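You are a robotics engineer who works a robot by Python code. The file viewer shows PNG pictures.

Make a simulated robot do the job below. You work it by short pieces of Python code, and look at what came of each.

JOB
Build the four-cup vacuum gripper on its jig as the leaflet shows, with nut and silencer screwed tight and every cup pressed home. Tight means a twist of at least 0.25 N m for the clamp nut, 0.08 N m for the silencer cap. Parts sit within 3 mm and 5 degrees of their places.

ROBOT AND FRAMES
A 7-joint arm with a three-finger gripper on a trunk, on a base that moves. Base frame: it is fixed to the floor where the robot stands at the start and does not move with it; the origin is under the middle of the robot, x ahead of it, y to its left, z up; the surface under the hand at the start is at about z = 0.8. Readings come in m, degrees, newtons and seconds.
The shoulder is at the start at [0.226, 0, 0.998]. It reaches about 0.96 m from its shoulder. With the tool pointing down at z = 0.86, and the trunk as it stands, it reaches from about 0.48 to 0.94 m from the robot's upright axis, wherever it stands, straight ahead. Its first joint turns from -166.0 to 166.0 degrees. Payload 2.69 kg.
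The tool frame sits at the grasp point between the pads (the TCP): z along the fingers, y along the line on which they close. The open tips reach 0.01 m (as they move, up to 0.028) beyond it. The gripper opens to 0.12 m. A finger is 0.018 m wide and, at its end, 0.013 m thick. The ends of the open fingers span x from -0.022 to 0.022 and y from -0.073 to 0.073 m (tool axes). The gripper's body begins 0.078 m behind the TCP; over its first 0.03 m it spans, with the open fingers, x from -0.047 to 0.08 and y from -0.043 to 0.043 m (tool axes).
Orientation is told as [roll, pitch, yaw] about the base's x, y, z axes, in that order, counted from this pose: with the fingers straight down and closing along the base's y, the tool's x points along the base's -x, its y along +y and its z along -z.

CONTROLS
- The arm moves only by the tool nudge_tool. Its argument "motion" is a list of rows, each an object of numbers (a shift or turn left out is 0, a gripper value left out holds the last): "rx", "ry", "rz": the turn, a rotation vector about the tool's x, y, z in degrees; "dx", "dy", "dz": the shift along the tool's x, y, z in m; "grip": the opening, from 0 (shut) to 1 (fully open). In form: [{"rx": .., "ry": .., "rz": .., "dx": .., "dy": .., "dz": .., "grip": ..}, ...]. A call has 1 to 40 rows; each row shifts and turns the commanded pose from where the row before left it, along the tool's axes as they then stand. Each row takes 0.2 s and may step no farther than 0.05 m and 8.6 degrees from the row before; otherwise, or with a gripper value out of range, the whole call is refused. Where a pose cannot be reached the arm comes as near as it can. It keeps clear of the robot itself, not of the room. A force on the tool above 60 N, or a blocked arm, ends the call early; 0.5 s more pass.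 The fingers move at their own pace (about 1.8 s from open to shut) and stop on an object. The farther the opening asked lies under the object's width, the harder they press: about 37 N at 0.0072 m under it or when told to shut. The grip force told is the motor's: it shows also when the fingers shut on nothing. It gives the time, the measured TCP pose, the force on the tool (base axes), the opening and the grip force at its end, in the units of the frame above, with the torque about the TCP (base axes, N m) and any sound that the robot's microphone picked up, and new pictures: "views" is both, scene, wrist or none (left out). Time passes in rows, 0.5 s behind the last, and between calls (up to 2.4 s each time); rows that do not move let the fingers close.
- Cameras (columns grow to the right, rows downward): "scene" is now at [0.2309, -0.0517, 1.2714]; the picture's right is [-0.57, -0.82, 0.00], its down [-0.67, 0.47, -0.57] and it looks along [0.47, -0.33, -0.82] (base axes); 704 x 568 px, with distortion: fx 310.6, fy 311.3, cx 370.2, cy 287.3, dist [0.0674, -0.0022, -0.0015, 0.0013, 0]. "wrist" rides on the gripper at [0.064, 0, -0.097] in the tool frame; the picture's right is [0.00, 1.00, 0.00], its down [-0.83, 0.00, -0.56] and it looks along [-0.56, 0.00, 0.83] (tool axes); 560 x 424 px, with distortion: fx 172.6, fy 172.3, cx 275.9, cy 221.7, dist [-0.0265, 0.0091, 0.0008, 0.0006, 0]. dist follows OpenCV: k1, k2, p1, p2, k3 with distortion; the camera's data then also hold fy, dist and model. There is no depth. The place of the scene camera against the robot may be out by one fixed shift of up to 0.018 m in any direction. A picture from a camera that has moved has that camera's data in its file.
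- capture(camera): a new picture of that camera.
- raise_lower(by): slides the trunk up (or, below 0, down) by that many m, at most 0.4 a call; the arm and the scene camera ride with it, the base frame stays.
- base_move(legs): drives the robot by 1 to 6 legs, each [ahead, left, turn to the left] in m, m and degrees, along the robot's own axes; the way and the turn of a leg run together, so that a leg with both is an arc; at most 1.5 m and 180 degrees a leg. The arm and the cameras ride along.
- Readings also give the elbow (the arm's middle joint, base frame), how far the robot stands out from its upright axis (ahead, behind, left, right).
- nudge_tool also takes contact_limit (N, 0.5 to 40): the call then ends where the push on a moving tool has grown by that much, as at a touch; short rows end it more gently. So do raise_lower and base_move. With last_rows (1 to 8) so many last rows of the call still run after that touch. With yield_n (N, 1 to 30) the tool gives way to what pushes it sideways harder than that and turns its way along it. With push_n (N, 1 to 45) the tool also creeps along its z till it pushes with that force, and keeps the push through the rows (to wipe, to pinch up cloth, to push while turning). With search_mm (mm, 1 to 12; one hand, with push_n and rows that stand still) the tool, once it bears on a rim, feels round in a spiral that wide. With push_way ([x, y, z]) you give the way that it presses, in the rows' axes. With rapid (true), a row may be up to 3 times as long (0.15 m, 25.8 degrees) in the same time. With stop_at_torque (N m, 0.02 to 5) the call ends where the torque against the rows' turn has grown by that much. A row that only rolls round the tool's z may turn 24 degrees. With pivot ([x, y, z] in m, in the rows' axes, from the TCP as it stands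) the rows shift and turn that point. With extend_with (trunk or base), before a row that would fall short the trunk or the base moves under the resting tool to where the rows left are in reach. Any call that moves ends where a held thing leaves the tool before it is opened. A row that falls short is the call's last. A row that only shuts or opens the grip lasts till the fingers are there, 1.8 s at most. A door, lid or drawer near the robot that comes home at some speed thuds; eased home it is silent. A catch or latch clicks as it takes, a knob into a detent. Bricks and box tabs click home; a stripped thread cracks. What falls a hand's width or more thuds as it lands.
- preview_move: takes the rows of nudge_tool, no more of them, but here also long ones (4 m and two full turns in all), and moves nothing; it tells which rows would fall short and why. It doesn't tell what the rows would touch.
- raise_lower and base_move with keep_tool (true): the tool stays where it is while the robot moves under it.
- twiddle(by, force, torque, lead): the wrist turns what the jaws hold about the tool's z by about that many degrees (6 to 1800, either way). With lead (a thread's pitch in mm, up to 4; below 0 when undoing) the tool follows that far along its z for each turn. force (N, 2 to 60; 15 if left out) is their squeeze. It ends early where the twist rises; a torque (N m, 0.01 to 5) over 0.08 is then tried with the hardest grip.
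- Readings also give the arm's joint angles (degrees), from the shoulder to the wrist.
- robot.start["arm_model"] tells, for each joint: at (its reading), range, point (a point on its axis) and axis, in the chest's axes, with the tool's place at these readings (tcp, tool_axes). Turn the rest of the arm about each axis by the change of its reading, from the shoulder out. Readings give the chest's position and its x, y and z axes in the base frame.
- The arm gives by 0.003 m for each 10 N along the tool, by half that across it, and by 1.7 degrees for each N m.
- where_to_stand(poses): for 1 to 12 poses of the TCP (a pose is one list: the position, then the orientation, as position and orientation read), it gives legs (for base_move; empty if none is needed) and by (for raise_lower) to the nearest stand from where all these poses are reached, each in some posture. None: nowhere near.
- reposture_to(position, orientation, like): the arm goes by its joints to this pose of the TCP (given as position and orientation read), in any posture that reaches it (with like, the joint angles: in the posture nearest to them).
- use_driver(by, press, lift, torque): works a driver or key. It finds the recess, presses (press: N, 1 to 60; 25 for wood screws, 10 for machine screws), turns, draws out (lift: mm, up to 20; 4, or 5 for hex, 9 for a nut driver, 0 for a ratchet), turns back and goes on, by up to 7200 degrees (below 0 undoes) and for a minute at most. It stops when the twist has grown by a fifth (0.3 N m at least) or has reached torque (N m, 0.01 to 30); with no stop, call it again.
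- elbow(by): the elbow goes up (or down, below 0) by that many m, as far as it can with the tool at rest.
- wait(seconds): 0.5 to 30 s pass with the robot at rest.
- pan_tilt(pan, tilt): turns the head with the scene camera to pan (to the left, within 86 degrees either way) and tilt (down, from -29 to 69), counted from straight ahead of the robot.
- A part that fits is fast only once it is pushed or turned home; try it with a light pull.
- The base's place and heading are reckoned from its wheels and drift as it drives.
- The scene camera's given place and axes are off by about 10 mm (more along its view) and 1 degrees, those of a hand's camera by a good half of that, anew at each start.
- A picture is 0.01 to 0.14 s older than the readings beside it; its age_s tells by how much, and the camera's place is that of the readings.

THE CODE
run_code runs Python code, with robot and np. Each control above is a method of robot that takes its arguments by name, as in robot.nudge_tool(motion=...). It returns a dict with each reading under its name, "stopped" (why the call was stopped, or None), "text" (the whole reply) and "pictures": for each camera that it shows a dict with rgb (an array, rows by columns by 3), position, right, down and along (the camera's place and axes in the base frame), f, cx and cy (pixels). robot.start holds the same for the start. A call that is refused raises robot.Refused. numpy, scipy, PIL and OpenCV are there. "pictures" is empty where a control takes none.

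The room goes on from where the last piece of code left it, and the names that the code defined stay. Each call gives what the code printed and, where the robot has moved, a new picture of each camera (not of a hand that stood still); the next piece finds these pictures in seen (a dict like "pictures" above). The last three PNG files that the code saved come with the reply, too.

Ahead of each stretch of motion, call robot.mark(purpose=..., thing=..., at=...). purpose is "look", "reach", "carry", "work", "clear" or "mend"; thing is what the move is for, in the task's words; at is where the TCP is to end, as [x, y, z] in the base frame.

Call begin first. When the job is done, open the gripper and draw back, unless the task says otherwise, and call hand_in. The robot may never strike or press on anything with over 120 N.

Request:
begin()

```text
The code runs in /workdir/runs/start0.
clock: 0.0
position: [0.2678, -0.3253, 1.0733]
orientation: [0.0, 0.0, 0.0]
ft_force: [0.0, 0.1, -0.1]
ft_torque: [0.02, -0.02, 0.01]
opening: 0.1199
grip_force: 0.1
joint angles: [16.8, 113.7, 52.3, 113.8, 50.6, 110.5, 33.9]
elbow: [0.5267, -0.117, 1.1623]
trunk travel left (down, up): [-0.575, 0.038]
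robot x, y, heading: [-0.0017, 0.001, 0.0]
stands out: [0.596, 0.306, 0.306, 0.407]
chest position: [0.1262, -0.0006, 0.9975]
chest axes: [[1.0, 0.0, 0.0], [0.0, 1.0, 0.0], [0.0, 0.0, 1.0]]
head pan, tilt: [-34.6, 55.0]
at 0 s; pictures: scene, wrist
```

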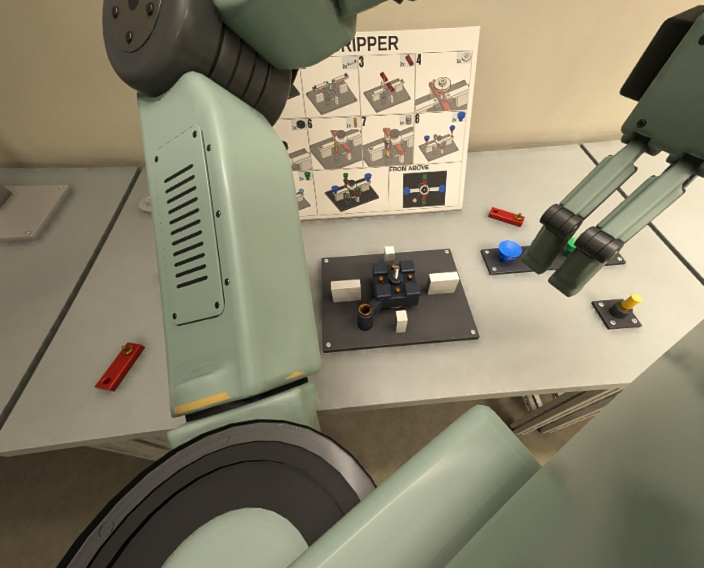

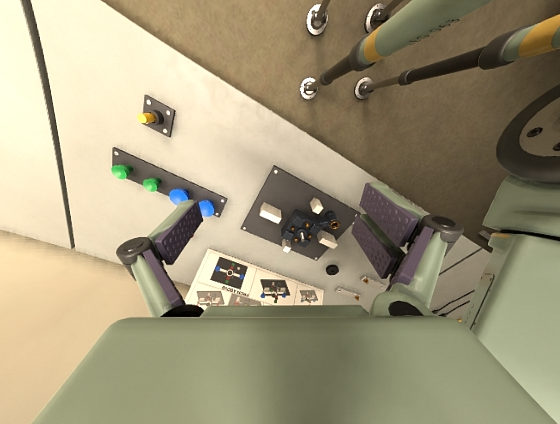

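```python
import cv2, json
from PIL import Image
s=robot.start
for k,v in s.items():
    if k not in('pictures','text'): print(k,v)
for c,p in s['pictures'].items():
    print(c,{k:v for k,v in p.items() if k!='rgb'})
def crop(img,x0,y0,x1,y1,sc,name):
    im=Image.fromarray(img[y0:y1,x0:x1]).resize(((x1-x0)*sc,(y1-y0)*sc),Image.LANCZOS); im.save(name)
crop(s['pictures']['scene']['rgb'],280,20,500,230,5,'a.png')
crop(s['pictures']['scene']['rgb'],300,190,660,370,4,'b.png')
crop(s['pictures']['wrist']['rgb'],90,80,420,330,4,'c.png')
```

```text
stopped None
clock 0.0
position [0.2678, -0.3253, 1.0733]
orientation [0.0, 0.0, 0.0]
ft_force [0.0, 0.1, -0.1]
ft_torque [0.02, -0.02, 0.01]
opening 0.1199
grip_force 0.1
joint angles [16.8, 113.7, 52.3, 113.8, 50.6, 110.5, 33.9]
elbow [0.5267, -0.117, 1.1623]
trunk travel left (down, up) [-0.575, 0.038]
robot x, y, heading [-0.0017, 0.001, 0.0]
stands out [0.596, 0.306, 0.306, 0.407]
chest position [0.1262, -0.0006, 0.9975]
chest axes [[1.0, 0.0, 0.0], [0.0, 1.0, 0.0], [0.0, 0.0, 1.0]]
head pan, tilt [-34.6, 55.0]
arm_model {'at': [16.78, 113.68, 52.28, 113.81, 50.64, 110.5, 33.86], 'range': [[-164.0, 164.0], [-66.0, 124.0], [-147.0, 147.0], [2.0, 147.0], [-164.0, 164.0], [-115.0, 115.0], [-172.0, 172.0]], 'point': [[0.1, 0.0, 0.1], [0.1, 0.0, 0.0], [0.1947, -0.0285, 0.0434], [0.3993, -0.1194, 0.1643], [0.3314, -0.1977, 0.2257], [0.1409, -0.3254, 0.3115], [0.1409, -0.3254, 0.2415]], 'axis': [[0.0, 0.0, -1.0], [-0.2886, -0.9574, 0.0], [0.8768, -0.2643, 0.4016], [0.1276, -0.6774, -0.7244], [-0.778, -0.5214, 0.3505], [0.5565, -0.8308, -0.0004], [-0.0005, 0.0002, -1.0]], 'slides': [False, False, False, False, False, False, False], 'tcp': [0.1408, -0.3253, 0.0761], 'tool_axes': [[-1.0, 0.0007, 0.0005], [0.0007, 1.0, 0.0002], [-0.0005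, 0.0002, -1.0]]}
scene {'position': array([ 0.2309, -0.0517,  1.2714]), 'right': array([-0.5685, -0.8227,  0.    ]), 'down': array([-0.6743,  0.466 , -0.5729]), 'along': array([ 0.4713, -0.3257, -0.8196]), 'f': 310.6, 'cx': 370.2, 'cy': 287.3, 'fy': 311.3, 'dist': array([ 0.0674, -0.0022, -0.0015,  0.0013,  0.    ]), 'model': 'radial', 'age_s': 0.111}
wrist {'position': array([ 0.2045, -0.3257,  1.1705]), 'right': array([-4.2e-03,  1.0e+00,  6.0e-04]), 'down': array([0.8303, 0.0032, 0.5573]), 'along': array([ 0.5573,  0.0028, -0.8303]), 'f': 172.6, 'cx': 275.9, 'cy': 221.7, 'fy': 172.3, 'dist': array([-0.0265,  0.0091,  0.0008,  0.0006,  0.    ]), 'model': 'radial', 'age_s': 0.113}
at 0 s; pictures: a.png, b.png, c.png
```

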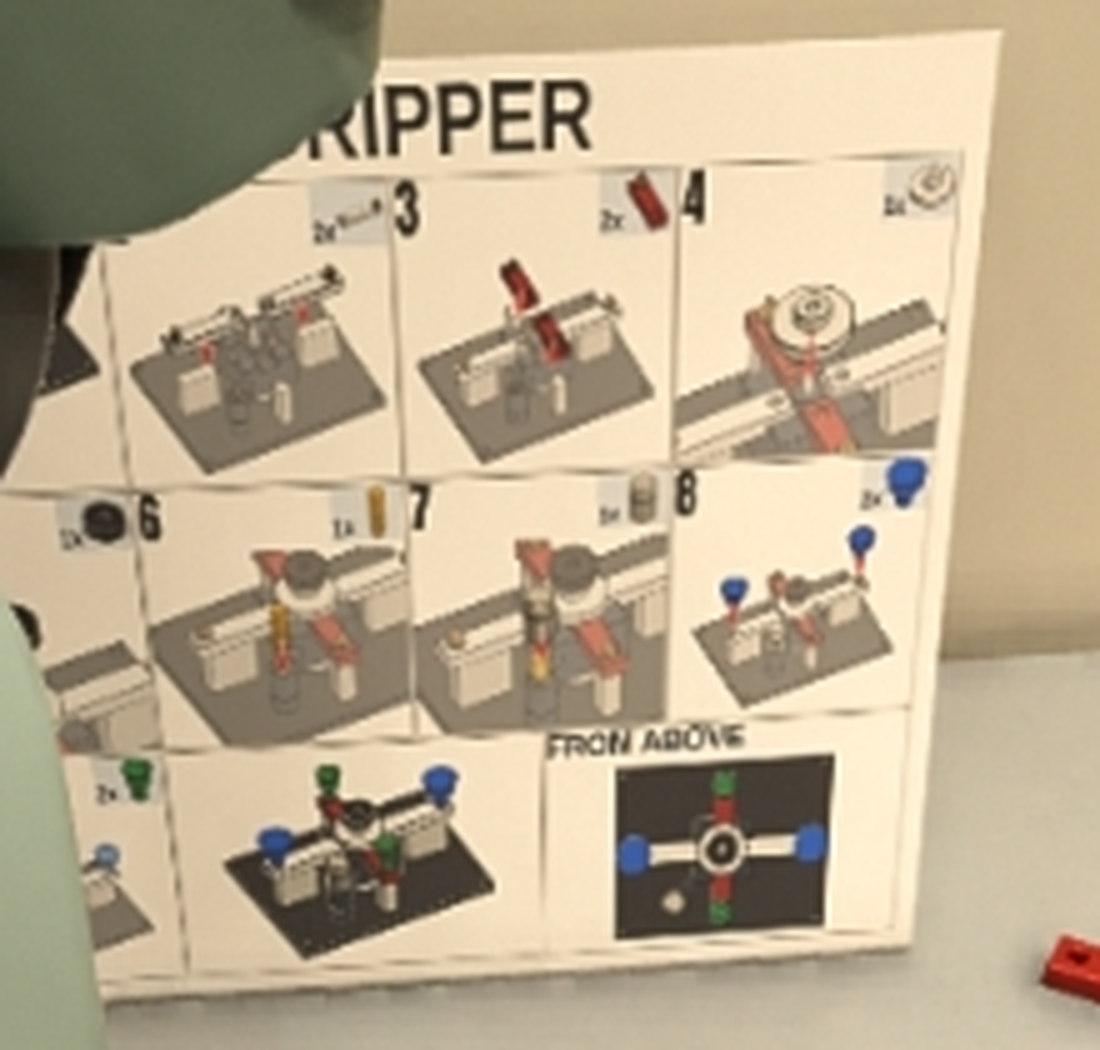

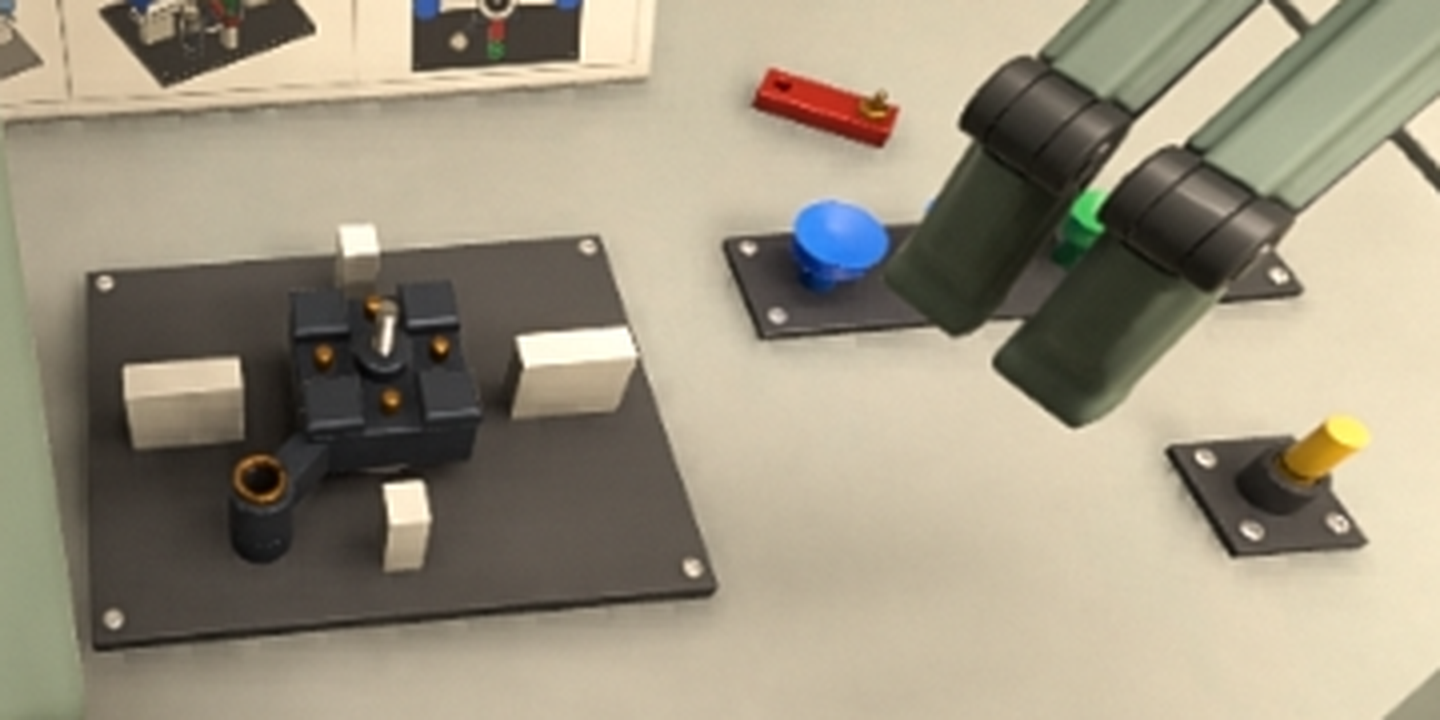

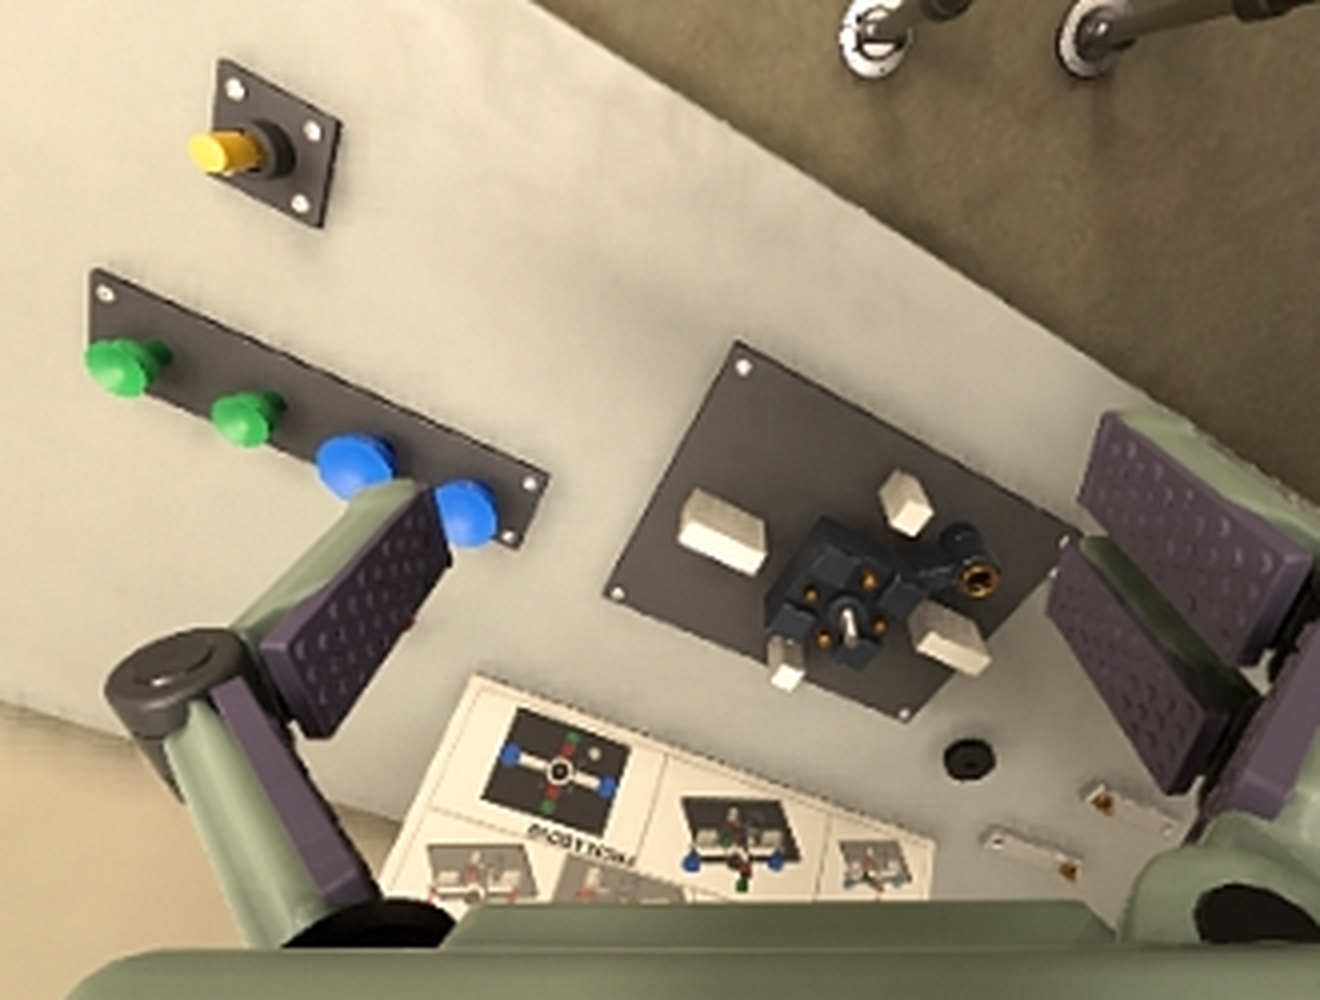

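```python
from scipy.spatial.transform import Rotation as Rot
np.set_printoptions(precision=4,suppress=True,linewidth=160)
def K(p): return np.array([[p['f'],0,p['cx']],[0,p['fy'],p['cy']],[0,0,1.]])
def camR(p):
    M=np.array([p['right'],p['down'],p['along']],float).T
    U,_,Vt=np.linalg.svd(M); return U@Vt
def ray(p,u,v):
    x=cv2.undistortPointsIter(np.array([[[u,v]]],float),K(p),np.array(p['dist'],float),None,None,(3,50,1e-10))[0,0]
    d=camR(p)@np.array([x[0],x[1],1.]); return np.array(p['position'],float),d/np.linalg.norm(d)
def onz(p,u,v,z):
    o,d=ray(p,u,v); return o+d*(z-o[2])/d[2]
def proj(p,X):
    X=np.atleast_2d(np.array(X,float)); Xc=(X-np.array(p['position']))@camR(p)
    return cv2.projectPoints(Xc,np.zeros(3),np.zeros(3),K(p),np.array(p['dist'],float))[0][:,0]
def tri(obs):
    A=np.zeros((3,3));b=np.zeros(3)
    for p,u,v in obs:
        o,d=ray(p,u,v);M=np.eye(3)-np.outer(d,d);A+=M;b+=M@o
    X=np.linalg.solve(A,b)
    return X,[np.round(proj(p,X)[0]-[u,v],1) for p,u,v in obs]
S0=s['pictures']['scene'];W0=s['pictures']['wrist']
def b(x,y): return (300+x/4-.5,190+y/4-.5)
def c(x,y): return (90+x/4-.5,80+y/4-.5)
pairs={'jigscrew near right':(b(692,567),c(743,366)),'jig far right':(b(588,245),c(617,594)),'jig far left':(b(104,283),c(905,714)),'jig near left':(b(114,619),c(1065,541)),
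'stud top':(b(388,305),c(851,640)),'port':(b(260,478),c(980,579)),'yellow top':(b(1346,433),c(207,153)),'cup plate':(b(778,315),c(530,483)),'cupplate2':(b(748,247),c(510,536)),'blue1':(b(841,235),c(470,516))}
for k,(a1,a2) in pairs.items(): print(k,*tri([(S0,*a1),(W0,*a2)]))
for k,uv in {'redL':(121,366),'redR':(506,216),'washer':(146,203),'leaf bl':(301,220),'leaf br':(462,210),'edge':(330,410),'edge2':(630,383)}.items(): print(k,onz(S0,*uv,0.8))
for k,uv in {'nut':c(968,760),'arm1':c(1030,852),'arm2':c(1130,810)}.items(): print(k,onz(W0,*uv,0.8))
crop(W0['rgb'],300,220,420,330,8,'a.png')
crop(S0['rgb'],60,170,200,410,4,'b.png')
```

```text
jigscrew near right [ 0.3261 -0.3272  0.7996] [array([1.5, 2.8]), array([-0.4,  2.4])]
jig far right [ 0.4827 -0.4126  0.7979] [array([0.6, 3.1]), array([-0.6,  2.2])]
jig far left [ 0.601  -0.202   0.7941] [array([0.8, 3.6]), array([-0.5,  2.3])]
jig near left [ 0.4448 -0.1171  0.7905] [array([1.3, 4. ]), array([-0.7,  2.6])]
stud top [ 0.4628 -0.2663  0.8717] [array([1.2, 4.7]), array([-0.8,  3.4])]
port [ 0.4406 -0.1882  0.8412] [array([1.4, 4.3]), array([-0.7,  3. ])]
yellow top [ 0.2205 -0.5414  0.8528] [array([1.5, 1.4]), array([0.4, 1.9])]
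cup plate [ 0.3989 -0.4567  0.798 ] [array([0.9, 2.8]), array([-0.5,  2.3])]
cupplate2 [ 0.4369 -0.4763  0.7978] [array([0.7, 2.9]), array([-0.6,  2.3])]
blue1 [ 0.4011 -0.4816  0.8354] [array([0.8, 3.2]), array([-0.7,  2.6])]
redL [0.5973 0.1561 0.8   ]
redR [ 0.4893 -0.5864  0.8   ]
washer [0.9649 0.0375 0.8   ]
leaf bl [ 0.733  -0.2165  0.8   ]
leaf br [ 0.5576 -0.5239  0.8   ]
edge [ 0.3578 -0.0689  0.8   ]
edge2 [ 0.145  -0.4544  0.8   ]
nut [ 0.6365 -0.1463  0.8   ]
arm1 [ 0.7599 -0.067   0.8   ]
arm2 [0.7004 0.0049 0.8   ]
at 0 s; pictures: a.png, b.png
```

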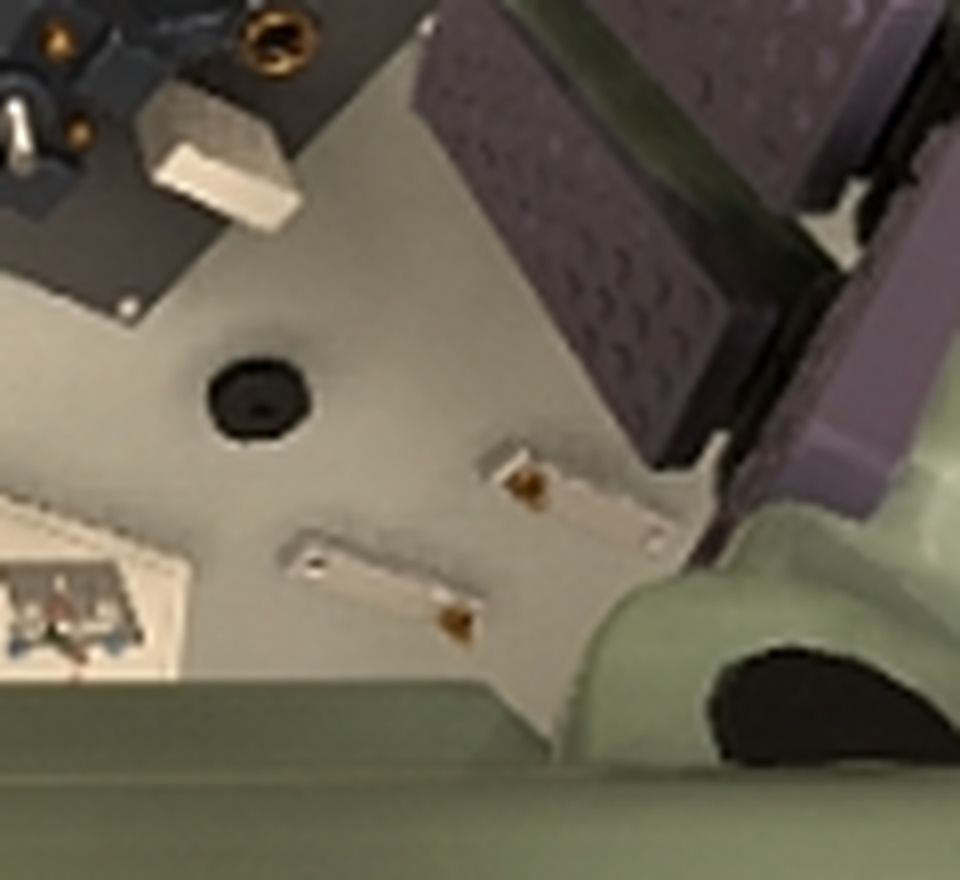

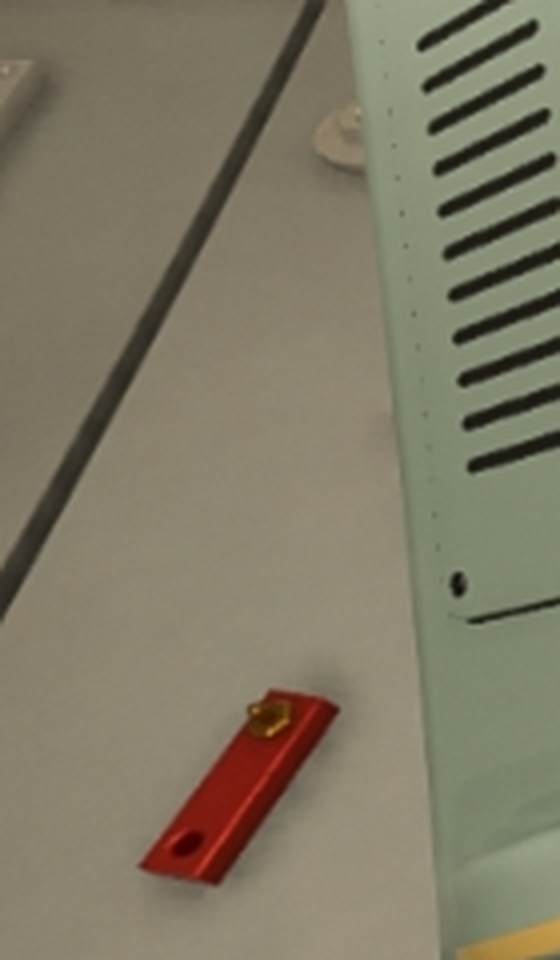

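```python
import pickle, time
R0=np.diag([-1.,1,-1])
def Rof(o): return Rot.from_euler('xyz',o,degrees=True).as_matrix()@R0
def oof(R): return Rot.from_matrix(R@R0.T).as_euler('xyz',degrees=True)
last=dict(s); LOG=[]; VIEWS={}
def cur(): return np.array(last['position'],float),Rof(last['orientation'])
def show(r,full=False):
    if full: print(r['text']); return
    print('t',r['clock'],'p',r['position'],'o',r['orientation'],'F',r['ft_force'],'T',r['ft_torque'],'open',r['opening'],'gf',r['grip_force'],'stop',r['stopped'])
    print('   q',r['joint angles'],'elbow',r['elbow'],'chest',r['chest position'],{k:v for k,v in r.items() if k not in s})
def upd(r,full=False):
    global last
    last=r; LOG.append({k:v for k,v in r.items() if k!='pictures'}); show(r,full); return r
def rows_from(poses,start=None,grips=None):
    p,R=start if start else cur(); rows=[]
    for i,(p2,R2) in enumerate(poses):
        d=R.T@(p2-p); rv=Rot.from_matrix(R.T@R2).as_rotvec(degrees=True)
        row=dict(dx=float(d[0]),dy=float(d[1]),dz=float(d[2]),rx=float(rv[0]),ry=float(rv[1]),rz=float(rv[2]))
        if grips is not None and grips[i] is not None: row['grip']=float(grips[i])
        rows.append(row); p,R=p2,R2
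    return rows
def path(wps,v=0.035,w=7.5,start=None,blend=0.03,nmin=2):
    # wps: list of (xyz, [roll,pitch,yaw]) ; yaw is taken literally (unwrapped) relative to the present yaw
    p0,Rc=start if start else cur()
    o0=oof(Rc); P=[np.r_[p0,o0]]
    for p,o in wps:
        o=np.array([0,0,o],float) if np.isscalar(o) else np.array(o,float)
        P.append(np.r_[p,o])
    P=np.array(P)
    if abs(P[1,5]-P[0,5])>330: P[0,5]+=360*np.sign(P[1,5]-P[0,5])
    seg=np.array([max(np.linalg.norm(b[:3]-a[:3])/v,np.linalg.norm(b[3:]-a[3:])/w,1e-6) for a,b in zip(P,P[1:])])
    T=np.r_[0,np.cumsum(seg)]; tt=np.linspace(0,T[-1],600)
    Q=np.array([np.interp(tt,T,P[:,k]) for k in range(6)]).T
    if len(wps)>1 and blend>0:
        h=int(min(blend/v,seg.min()*0.5)/(tt[1]-tt[0]))
        if h>0:
            Qp=np.vstack([2*Q[0]-Q[h:0:-1],Q,2*Q[-1]-Q[-2:-h-2:-1]])
            Q=np.array([np.convolve(Qp[:,k],np.ones(2*h+1)/(2*h+1),'valid') for k in range(6)]).T
    n=max(nmin,int(np.ceil(T[-1]))+2)
    wts=np.ones(n)
    if n>=5: wts[[0,-1]]=0.33; wts[[1,-2]]=0.72
    elif n>=3: wts[[0,-1]]=0.5
    f=np.cumsum(wts)/wts.sum()
    Qs=np.array([np.interp(f*T[-1],tt,Q[:,k]) for k in range(6)]).T
    return [(q[:3],Rof(q[3:])) for q in Qs]
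def preview(wps,**k):
    r=robot.preview_move(motion=rows_from(path(wps,**k),start=k.get('start'))); print(r['text']); return r
def keep(name,r=None):
    r=r or last
    VIEWS[name]=dict(pics=r['pictures'],p=np.array(r['position']),o=np.array(r['orientation']),opening=r['opening'],q=r['joint angles'],chest=r['chest position'])
keep('start',s)
for k,uv in {'a1 hole':(300+315/8-.5,220+563/8-.5),'a1 barb':(300+455/8-.5,220+617/8-.5),'a2 barb':(300+525/8-.5,220+483/8-.5),'a2 hole':(300+655/8-.5,220+540/8-.5),'leaflet corner':(300+192/8,220+565/8)}.items(): print(k,onz(W0,*uv,0.805))
r=preview([([0.46,-0.235,1.0],20),([0.62,-0.14,0.97],42),([0.74,-0.07,0.90],55)])
print({k:v for k,v in r.items() if k!='text'})
```

```text
a1 hole [ 0.7368 -0.1029  0.805 ]
a1 barb [ 0.7778 -0.03    0.805 ]
a2 barb [ 0.6823 -0.0263  0.805 ]
a2 hole [0.7213 0.0423 0.805 ]
leaflet corner [ 0.7409 -0.1545  0.805 ]
every row is in reach
{'stopped': None, 'every row is in reach': '', 'pictures': {}}
at 0 s; pictures: scene, wrist
```

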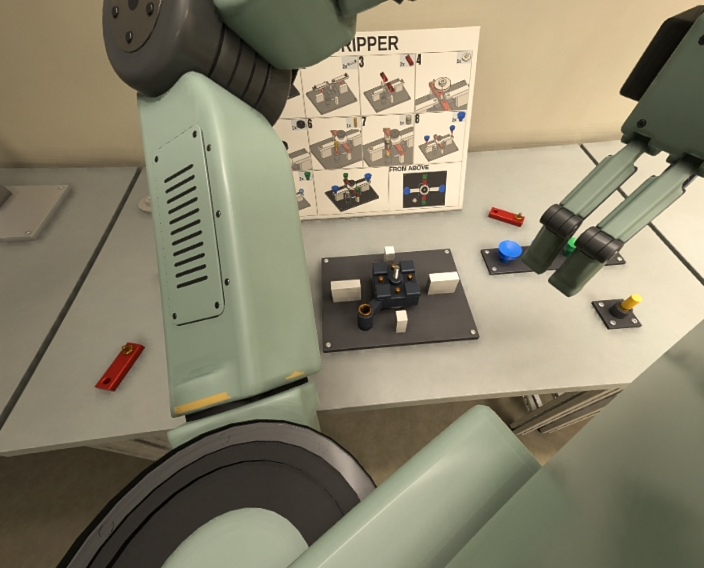

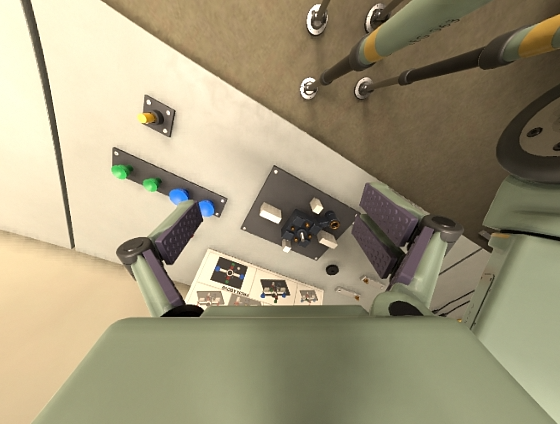

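```python
def go(wps,grip=None,views='both',v=0.035,w=7.5,gfrom=0.0,extra=None,full=False,blend=0.03,**kw):
    ps=path(wps,v=v,w=w,blend=blend); gr=[None]*len(ps)
    if grip is not None: gr[min(int(gfrom*len(ps)),len(ps)-1)]=grip
    rows=rows_from(ps,grips=gr)+(extra or [])
    return upd(robot.nudge_tool(motion=rows,views=views,**kw),full)
robot.mark(purpose='reach',thing='first long white arm',at=[0.757,-0.066,0.83])
r=go([([0.47,-0.235,0.985],15)],full=True); keep('v1')
for c_,p in r['pictures'].items(): print(c_,{k:v for k,v in p.items() if k in('position','right','down','along')})
```

```text
clock: 2.3
position: [0.4701, -0.2339, 0.9861]
orientation: [0.0, 0.3, 14.7]
ft_force: [-0.2, 0.5, 0.5]
ft_torque: [0.0, -0.02, 0.01]
opening: 0.1199
grip_force: 0.0
joint angles: [-22.8, 107.2, 60.5, 122.7, 58.6, 103.6, 57.0]
elbow: [0.5517, 0.1006, 1.1173]
joints allow a turn about the tool's z of: [120.0, -240.0]
trunk travel left (down, up): [-0.575, 0.038]
robot x, y, heading: [-0.0017, 0.001, 0.0]
stands out: [0.624, 0.306, 0.306, 0.315]
chest position: [0.1261, -0.0001, 0.9975]
chest axes: [[1.0, 0.0, -0.0002], [0.0, 1.0, 0.0], [0.0002, 0.0, 1.0]]
head pan, tilt: [-34.6, 55.1]
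scene {'position': array([ 0.231 , -0.0518,  1.2698]), 'right': array([-0.5685, -0.8227,  0.0001]), 'down': array([-0.6744,  0.466 , -0.5727]), 'along': array([ 0.4711, -0.3257, -0.8197])}
wrist {'position': array([ 0.4099, -0.2518,  1.0828]), 'right': array([-0.2569,  0.9664,  0.0023]), 'down': array([0.8055, 0.2129, 0.553 ]), 'along': array([ 0.534 ,  0.1439, -0.8332])}
at 2 s; pictures: scene, wrist
```

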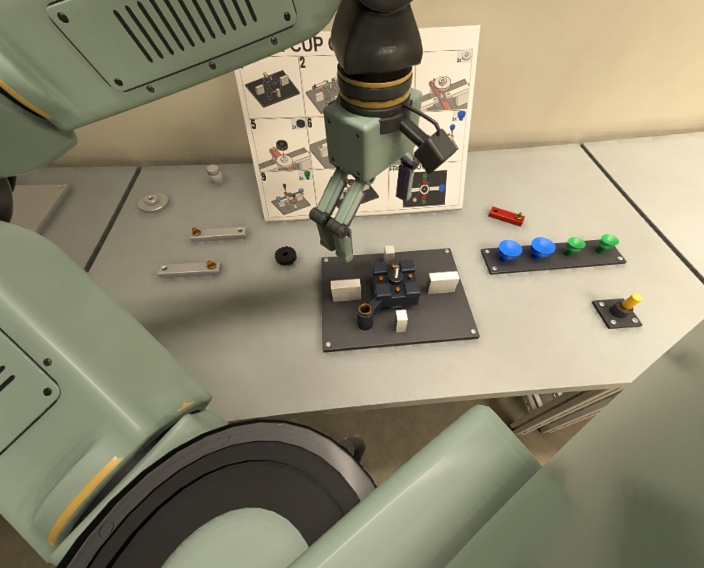

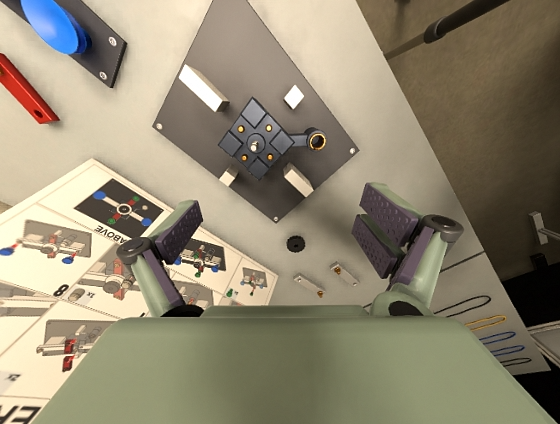

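```python
def avgcap(cam,n=6):
    ps=[robot.capture(camera=cam)['pictures'][cam] for _ in range(n)]
    p=dict(ps[-1]); p['rgb']=np.mean([q['rgb'].astype(float) for q in ps],0).round().astype(np.uint8)
    p['pos_sd']=np.std([q['position'] for q in ps],0); return p
r0=robot.capture(camera='wrist'); print(r0['text'])
W1=avgcap('wrist'); S1=avgcap('scene'); print(W1['pos_sd'],W1['position'],W1['along'],W1['right'])
VIEWS['v1']['pics']={'wrist':W1,'scene':S1}
crop(S1['rgb'],225,20,365,230,6,'a.png')
crop(S1['rgb'],120,150,320,290,6,'b.png')
crop(W1['rgb'],170,55,370,235,6,'c.png')
```

```text
taken
[0. 0. 0.] [ 0.4099 -0.2518  1.0828] [ 0.534   0.1439 -0.8332] [-0.2569  0.9664  0.0023]
at 2 s; pictures: a.png, b.png, c.png
```

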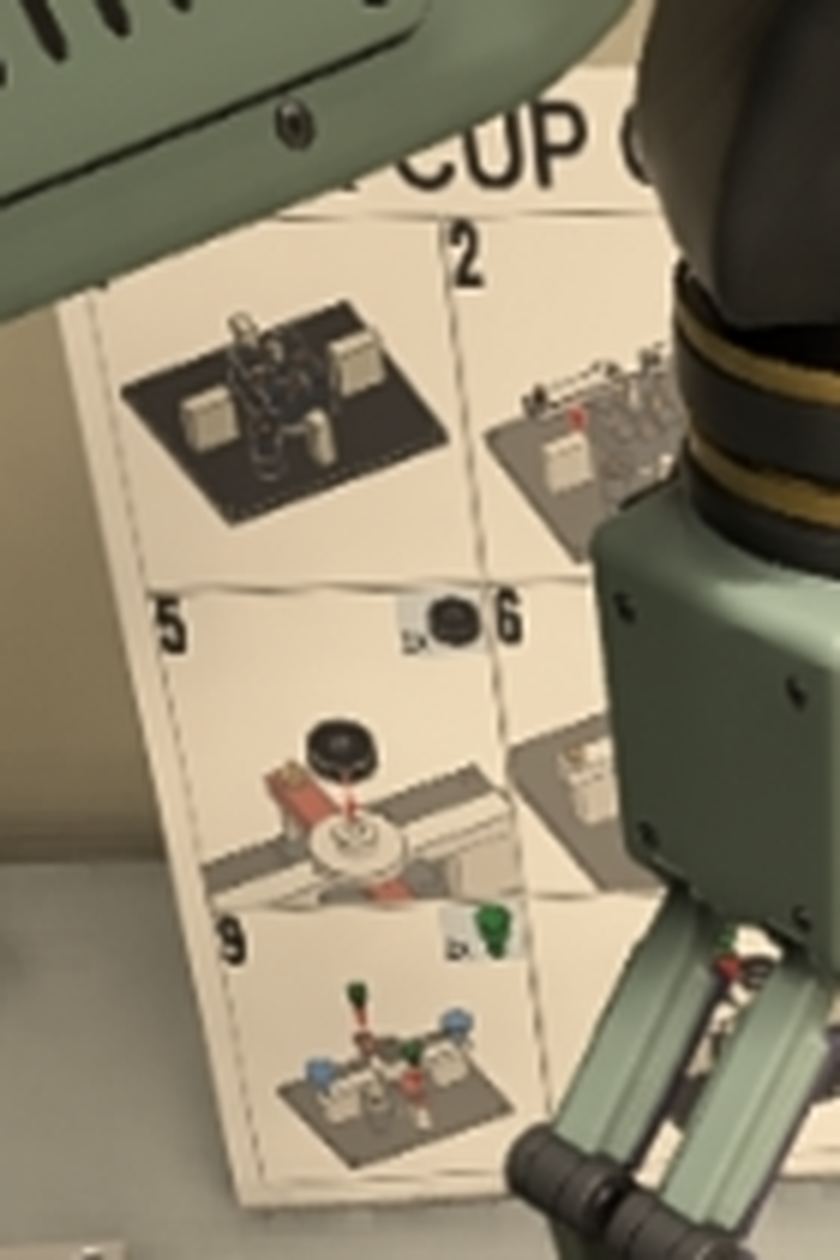

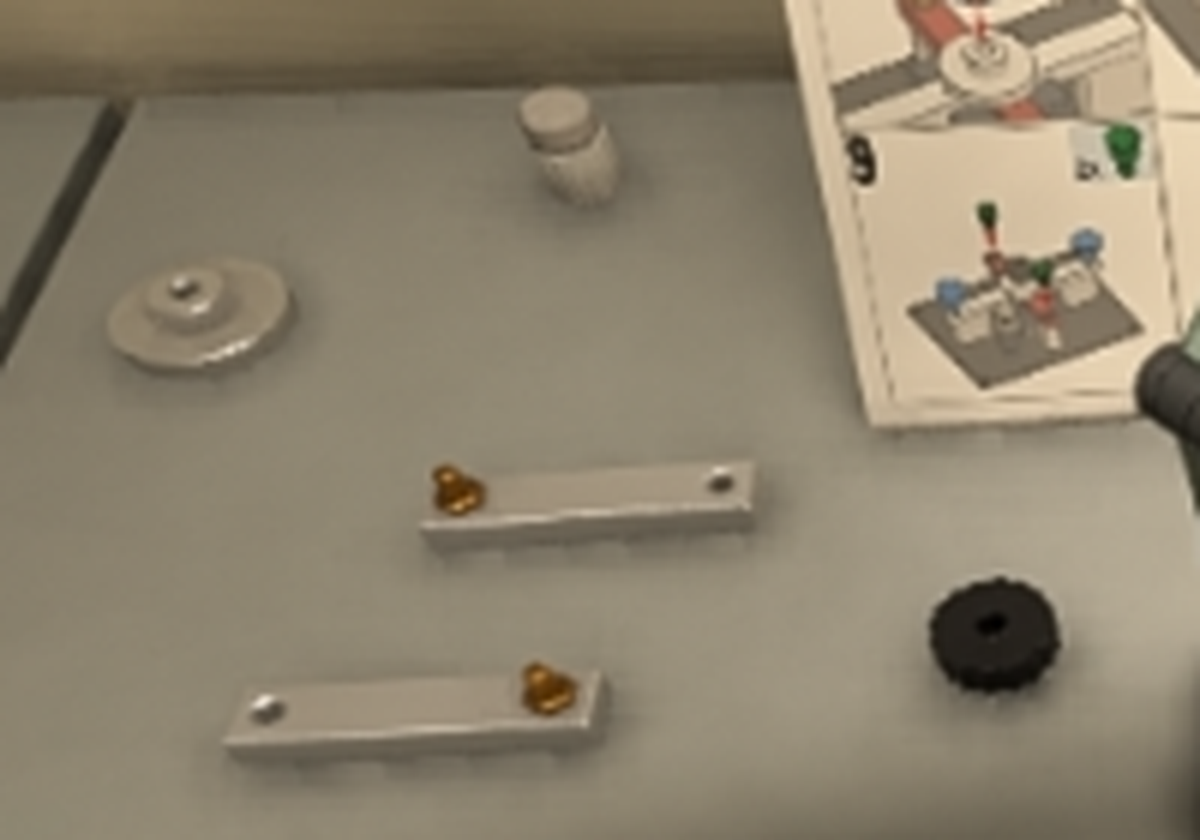

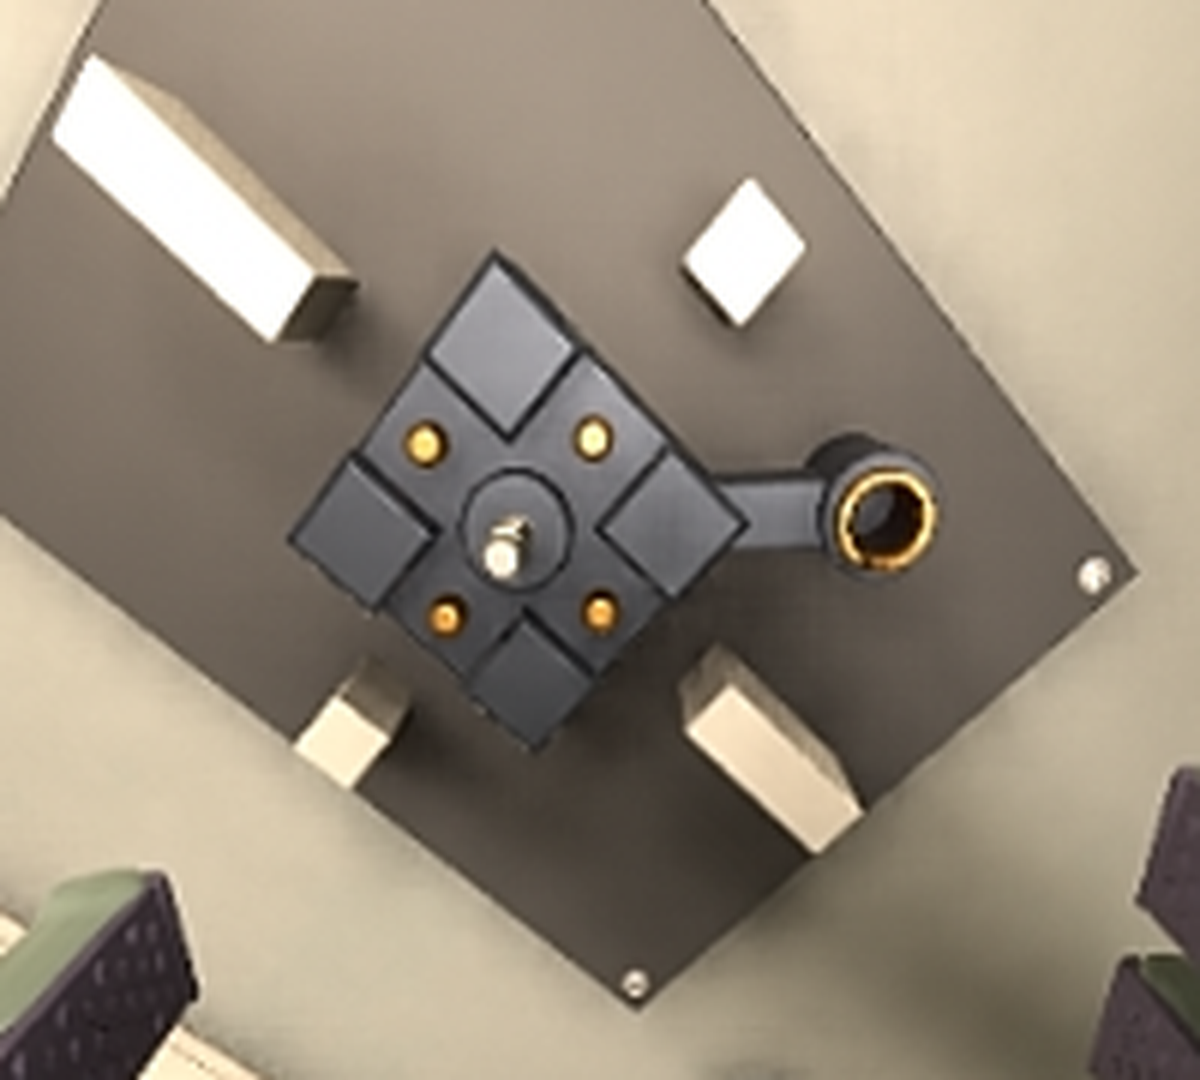

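```python
for n,V in VIEWS.items():
    R=Rof(V['o']);p=V['pics']['wrist']
    print(n,R.T@(p['position']-V['p']),Rot.from_matrix(R.T@camR(p)).as_euler('zyx',degrees=True),R.T@p['along'])
def z6(x,y,x0=120,y0=150,sc=6): return (x0+x/sc-.5,y0+y/sc-.5)
for k,uv,z in [('washer',z6(200,315),.8),('cap base',z6(585,180),.795),('a1 hole',z6(720,482),.805),('a1 barb',z6(461,497),.805),('a2 hole',z6(267,710),.805),('a2 barb',z6(550,697),.805),('nut',z6(992,622),.808),('leaf bl',z6(872,425),.795),('leaf br',(462,210),.795)]:
    print(k,onz(S1,*uv,z))
print(tri([(S1,*z6(872,425)),(W1,280,274)]))
print(tri([(S1,462,209.5),(W1,93,158)]))
o,d=ray(S1,480,26); print(o,d)
crop(W1['rgb'],0,150,300,424,4,'a.png')
crop(W1['rgb'],260,220,400,320,8,'b.png')
crop(S1['rgb'],470,190,660,340,6,'c.png')
```

```text
start [ 0.0633 -0.0004 -0.0972] [ 89.7096 -33.8692  -0.1946] [-0.5573  0.0028  0.8303]
v1 [ 0.0633 -0.002  -0.0964] [ 89.7725 -33.8736  -0.2554] [-0.5574  0.0037  0.8303]
washer [0.958  0.0245 0.8   ]
cap base [ 0.9691 -0.1171  0.795 ]
a1 hole [ 0.7701 -0.0963  0.805 ]
a1 barb [ 0.8107 -0.0226  0.805 ]
a2 hole [0.7517 0.054  0.805 ]
a2 barb [ 0.7094 -0.0176  0.805 ]
nut [ 0.6578 -0.1442  0.808 ]
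leaf bl [ 0.779  -0.1528  0.795 ]
leaf br [ 0.5599 -0.5274  0.795 ]
(array([ 0.7573, -0.15  ,  0.7988]), [array([2.6, 5.1]), array([-0.8,  4.6])])
(array([ 0.5235, -0.4733,  0.8488]), [array([-0.4,  0.3]), array([-1. , -0.2])])
[ 0.231  -0.0518  1.2698] [ 0.6188 -0.7358 -0.275 ]
at 2 s; pictures: a.png, b.png, c.png
```

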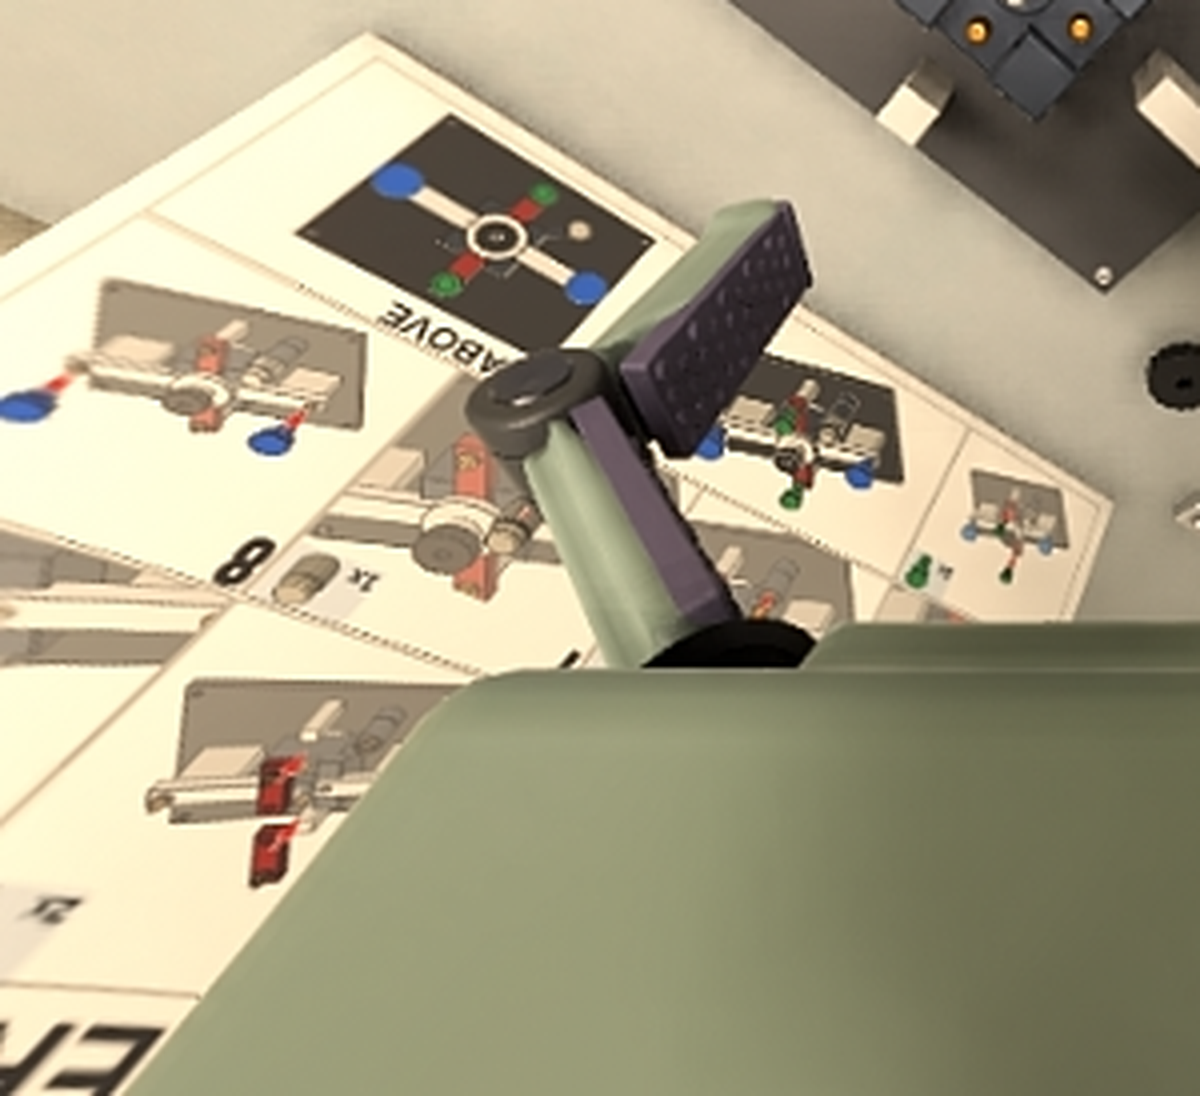

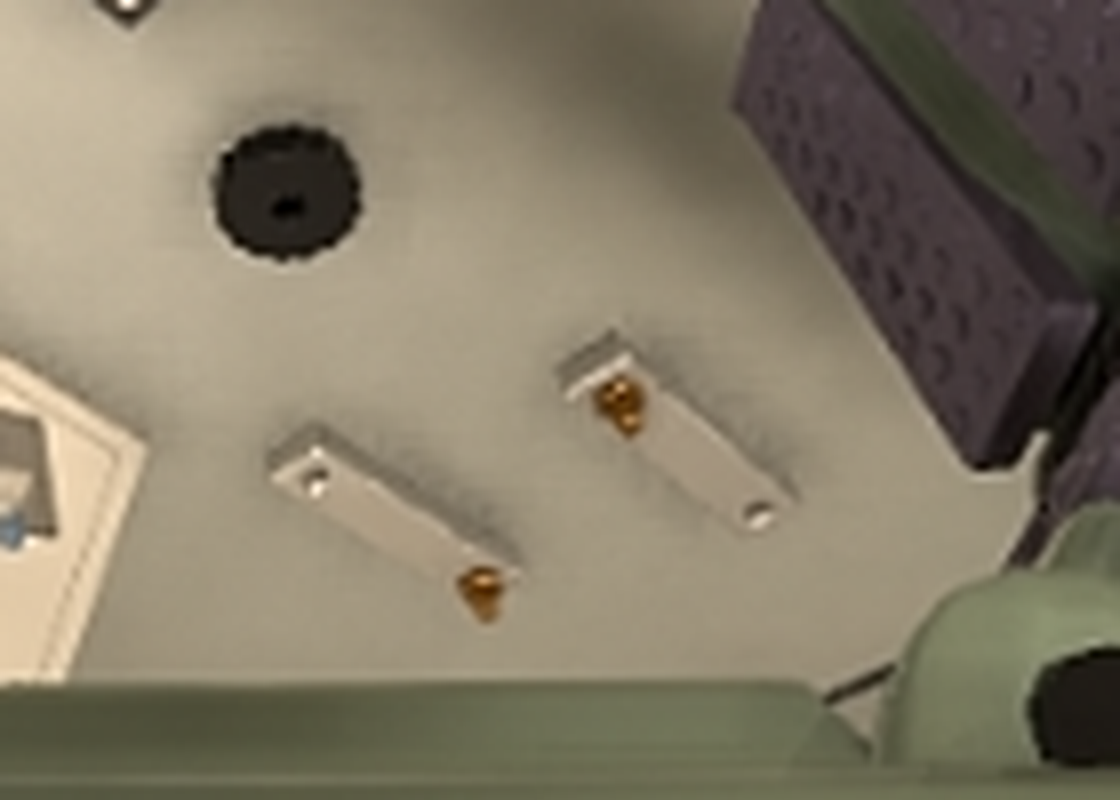

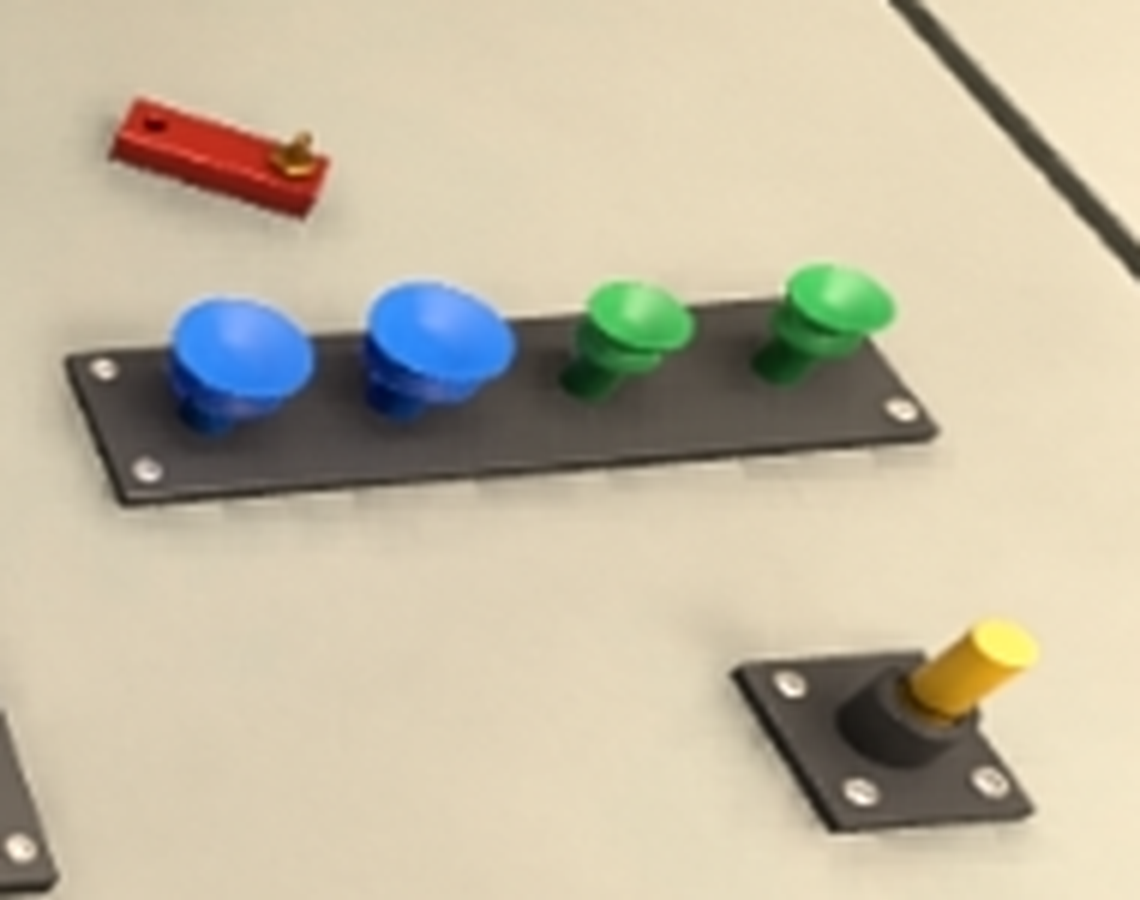

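```python
g0=cv2.cvtColor(S0['rgb'],cv2.COLOR_RGB2GRAY).astype(np.float32);g1=cv2.cvtColor(S1['rgb'],cv2.COLOR_RGB2GRAY).astype(np.float32)
wm=np.eye(2,3,dtype=np.float32)
cc,wm=cv2.findTransformECC(g0[265:360,335:490],g1[265:360,335:490],wm,cv2.MOTION_TRANSLATION); print(cc,wm)
def gam(img,g=0.7): return (255*(img/255.)**g).astype(np.uint8)
crop(gam(S1['rgb']),315,235,485,355,8,'a.png')
crop(gam(W0['rgb']),235,160,365,270,10,'b.png')
```

```text
0.9857943334070288 [[ 1.      0.      0.0375]
 [ 0.      1.     -0.6292]]
at 2 s; pictures: a.png, b.png
```

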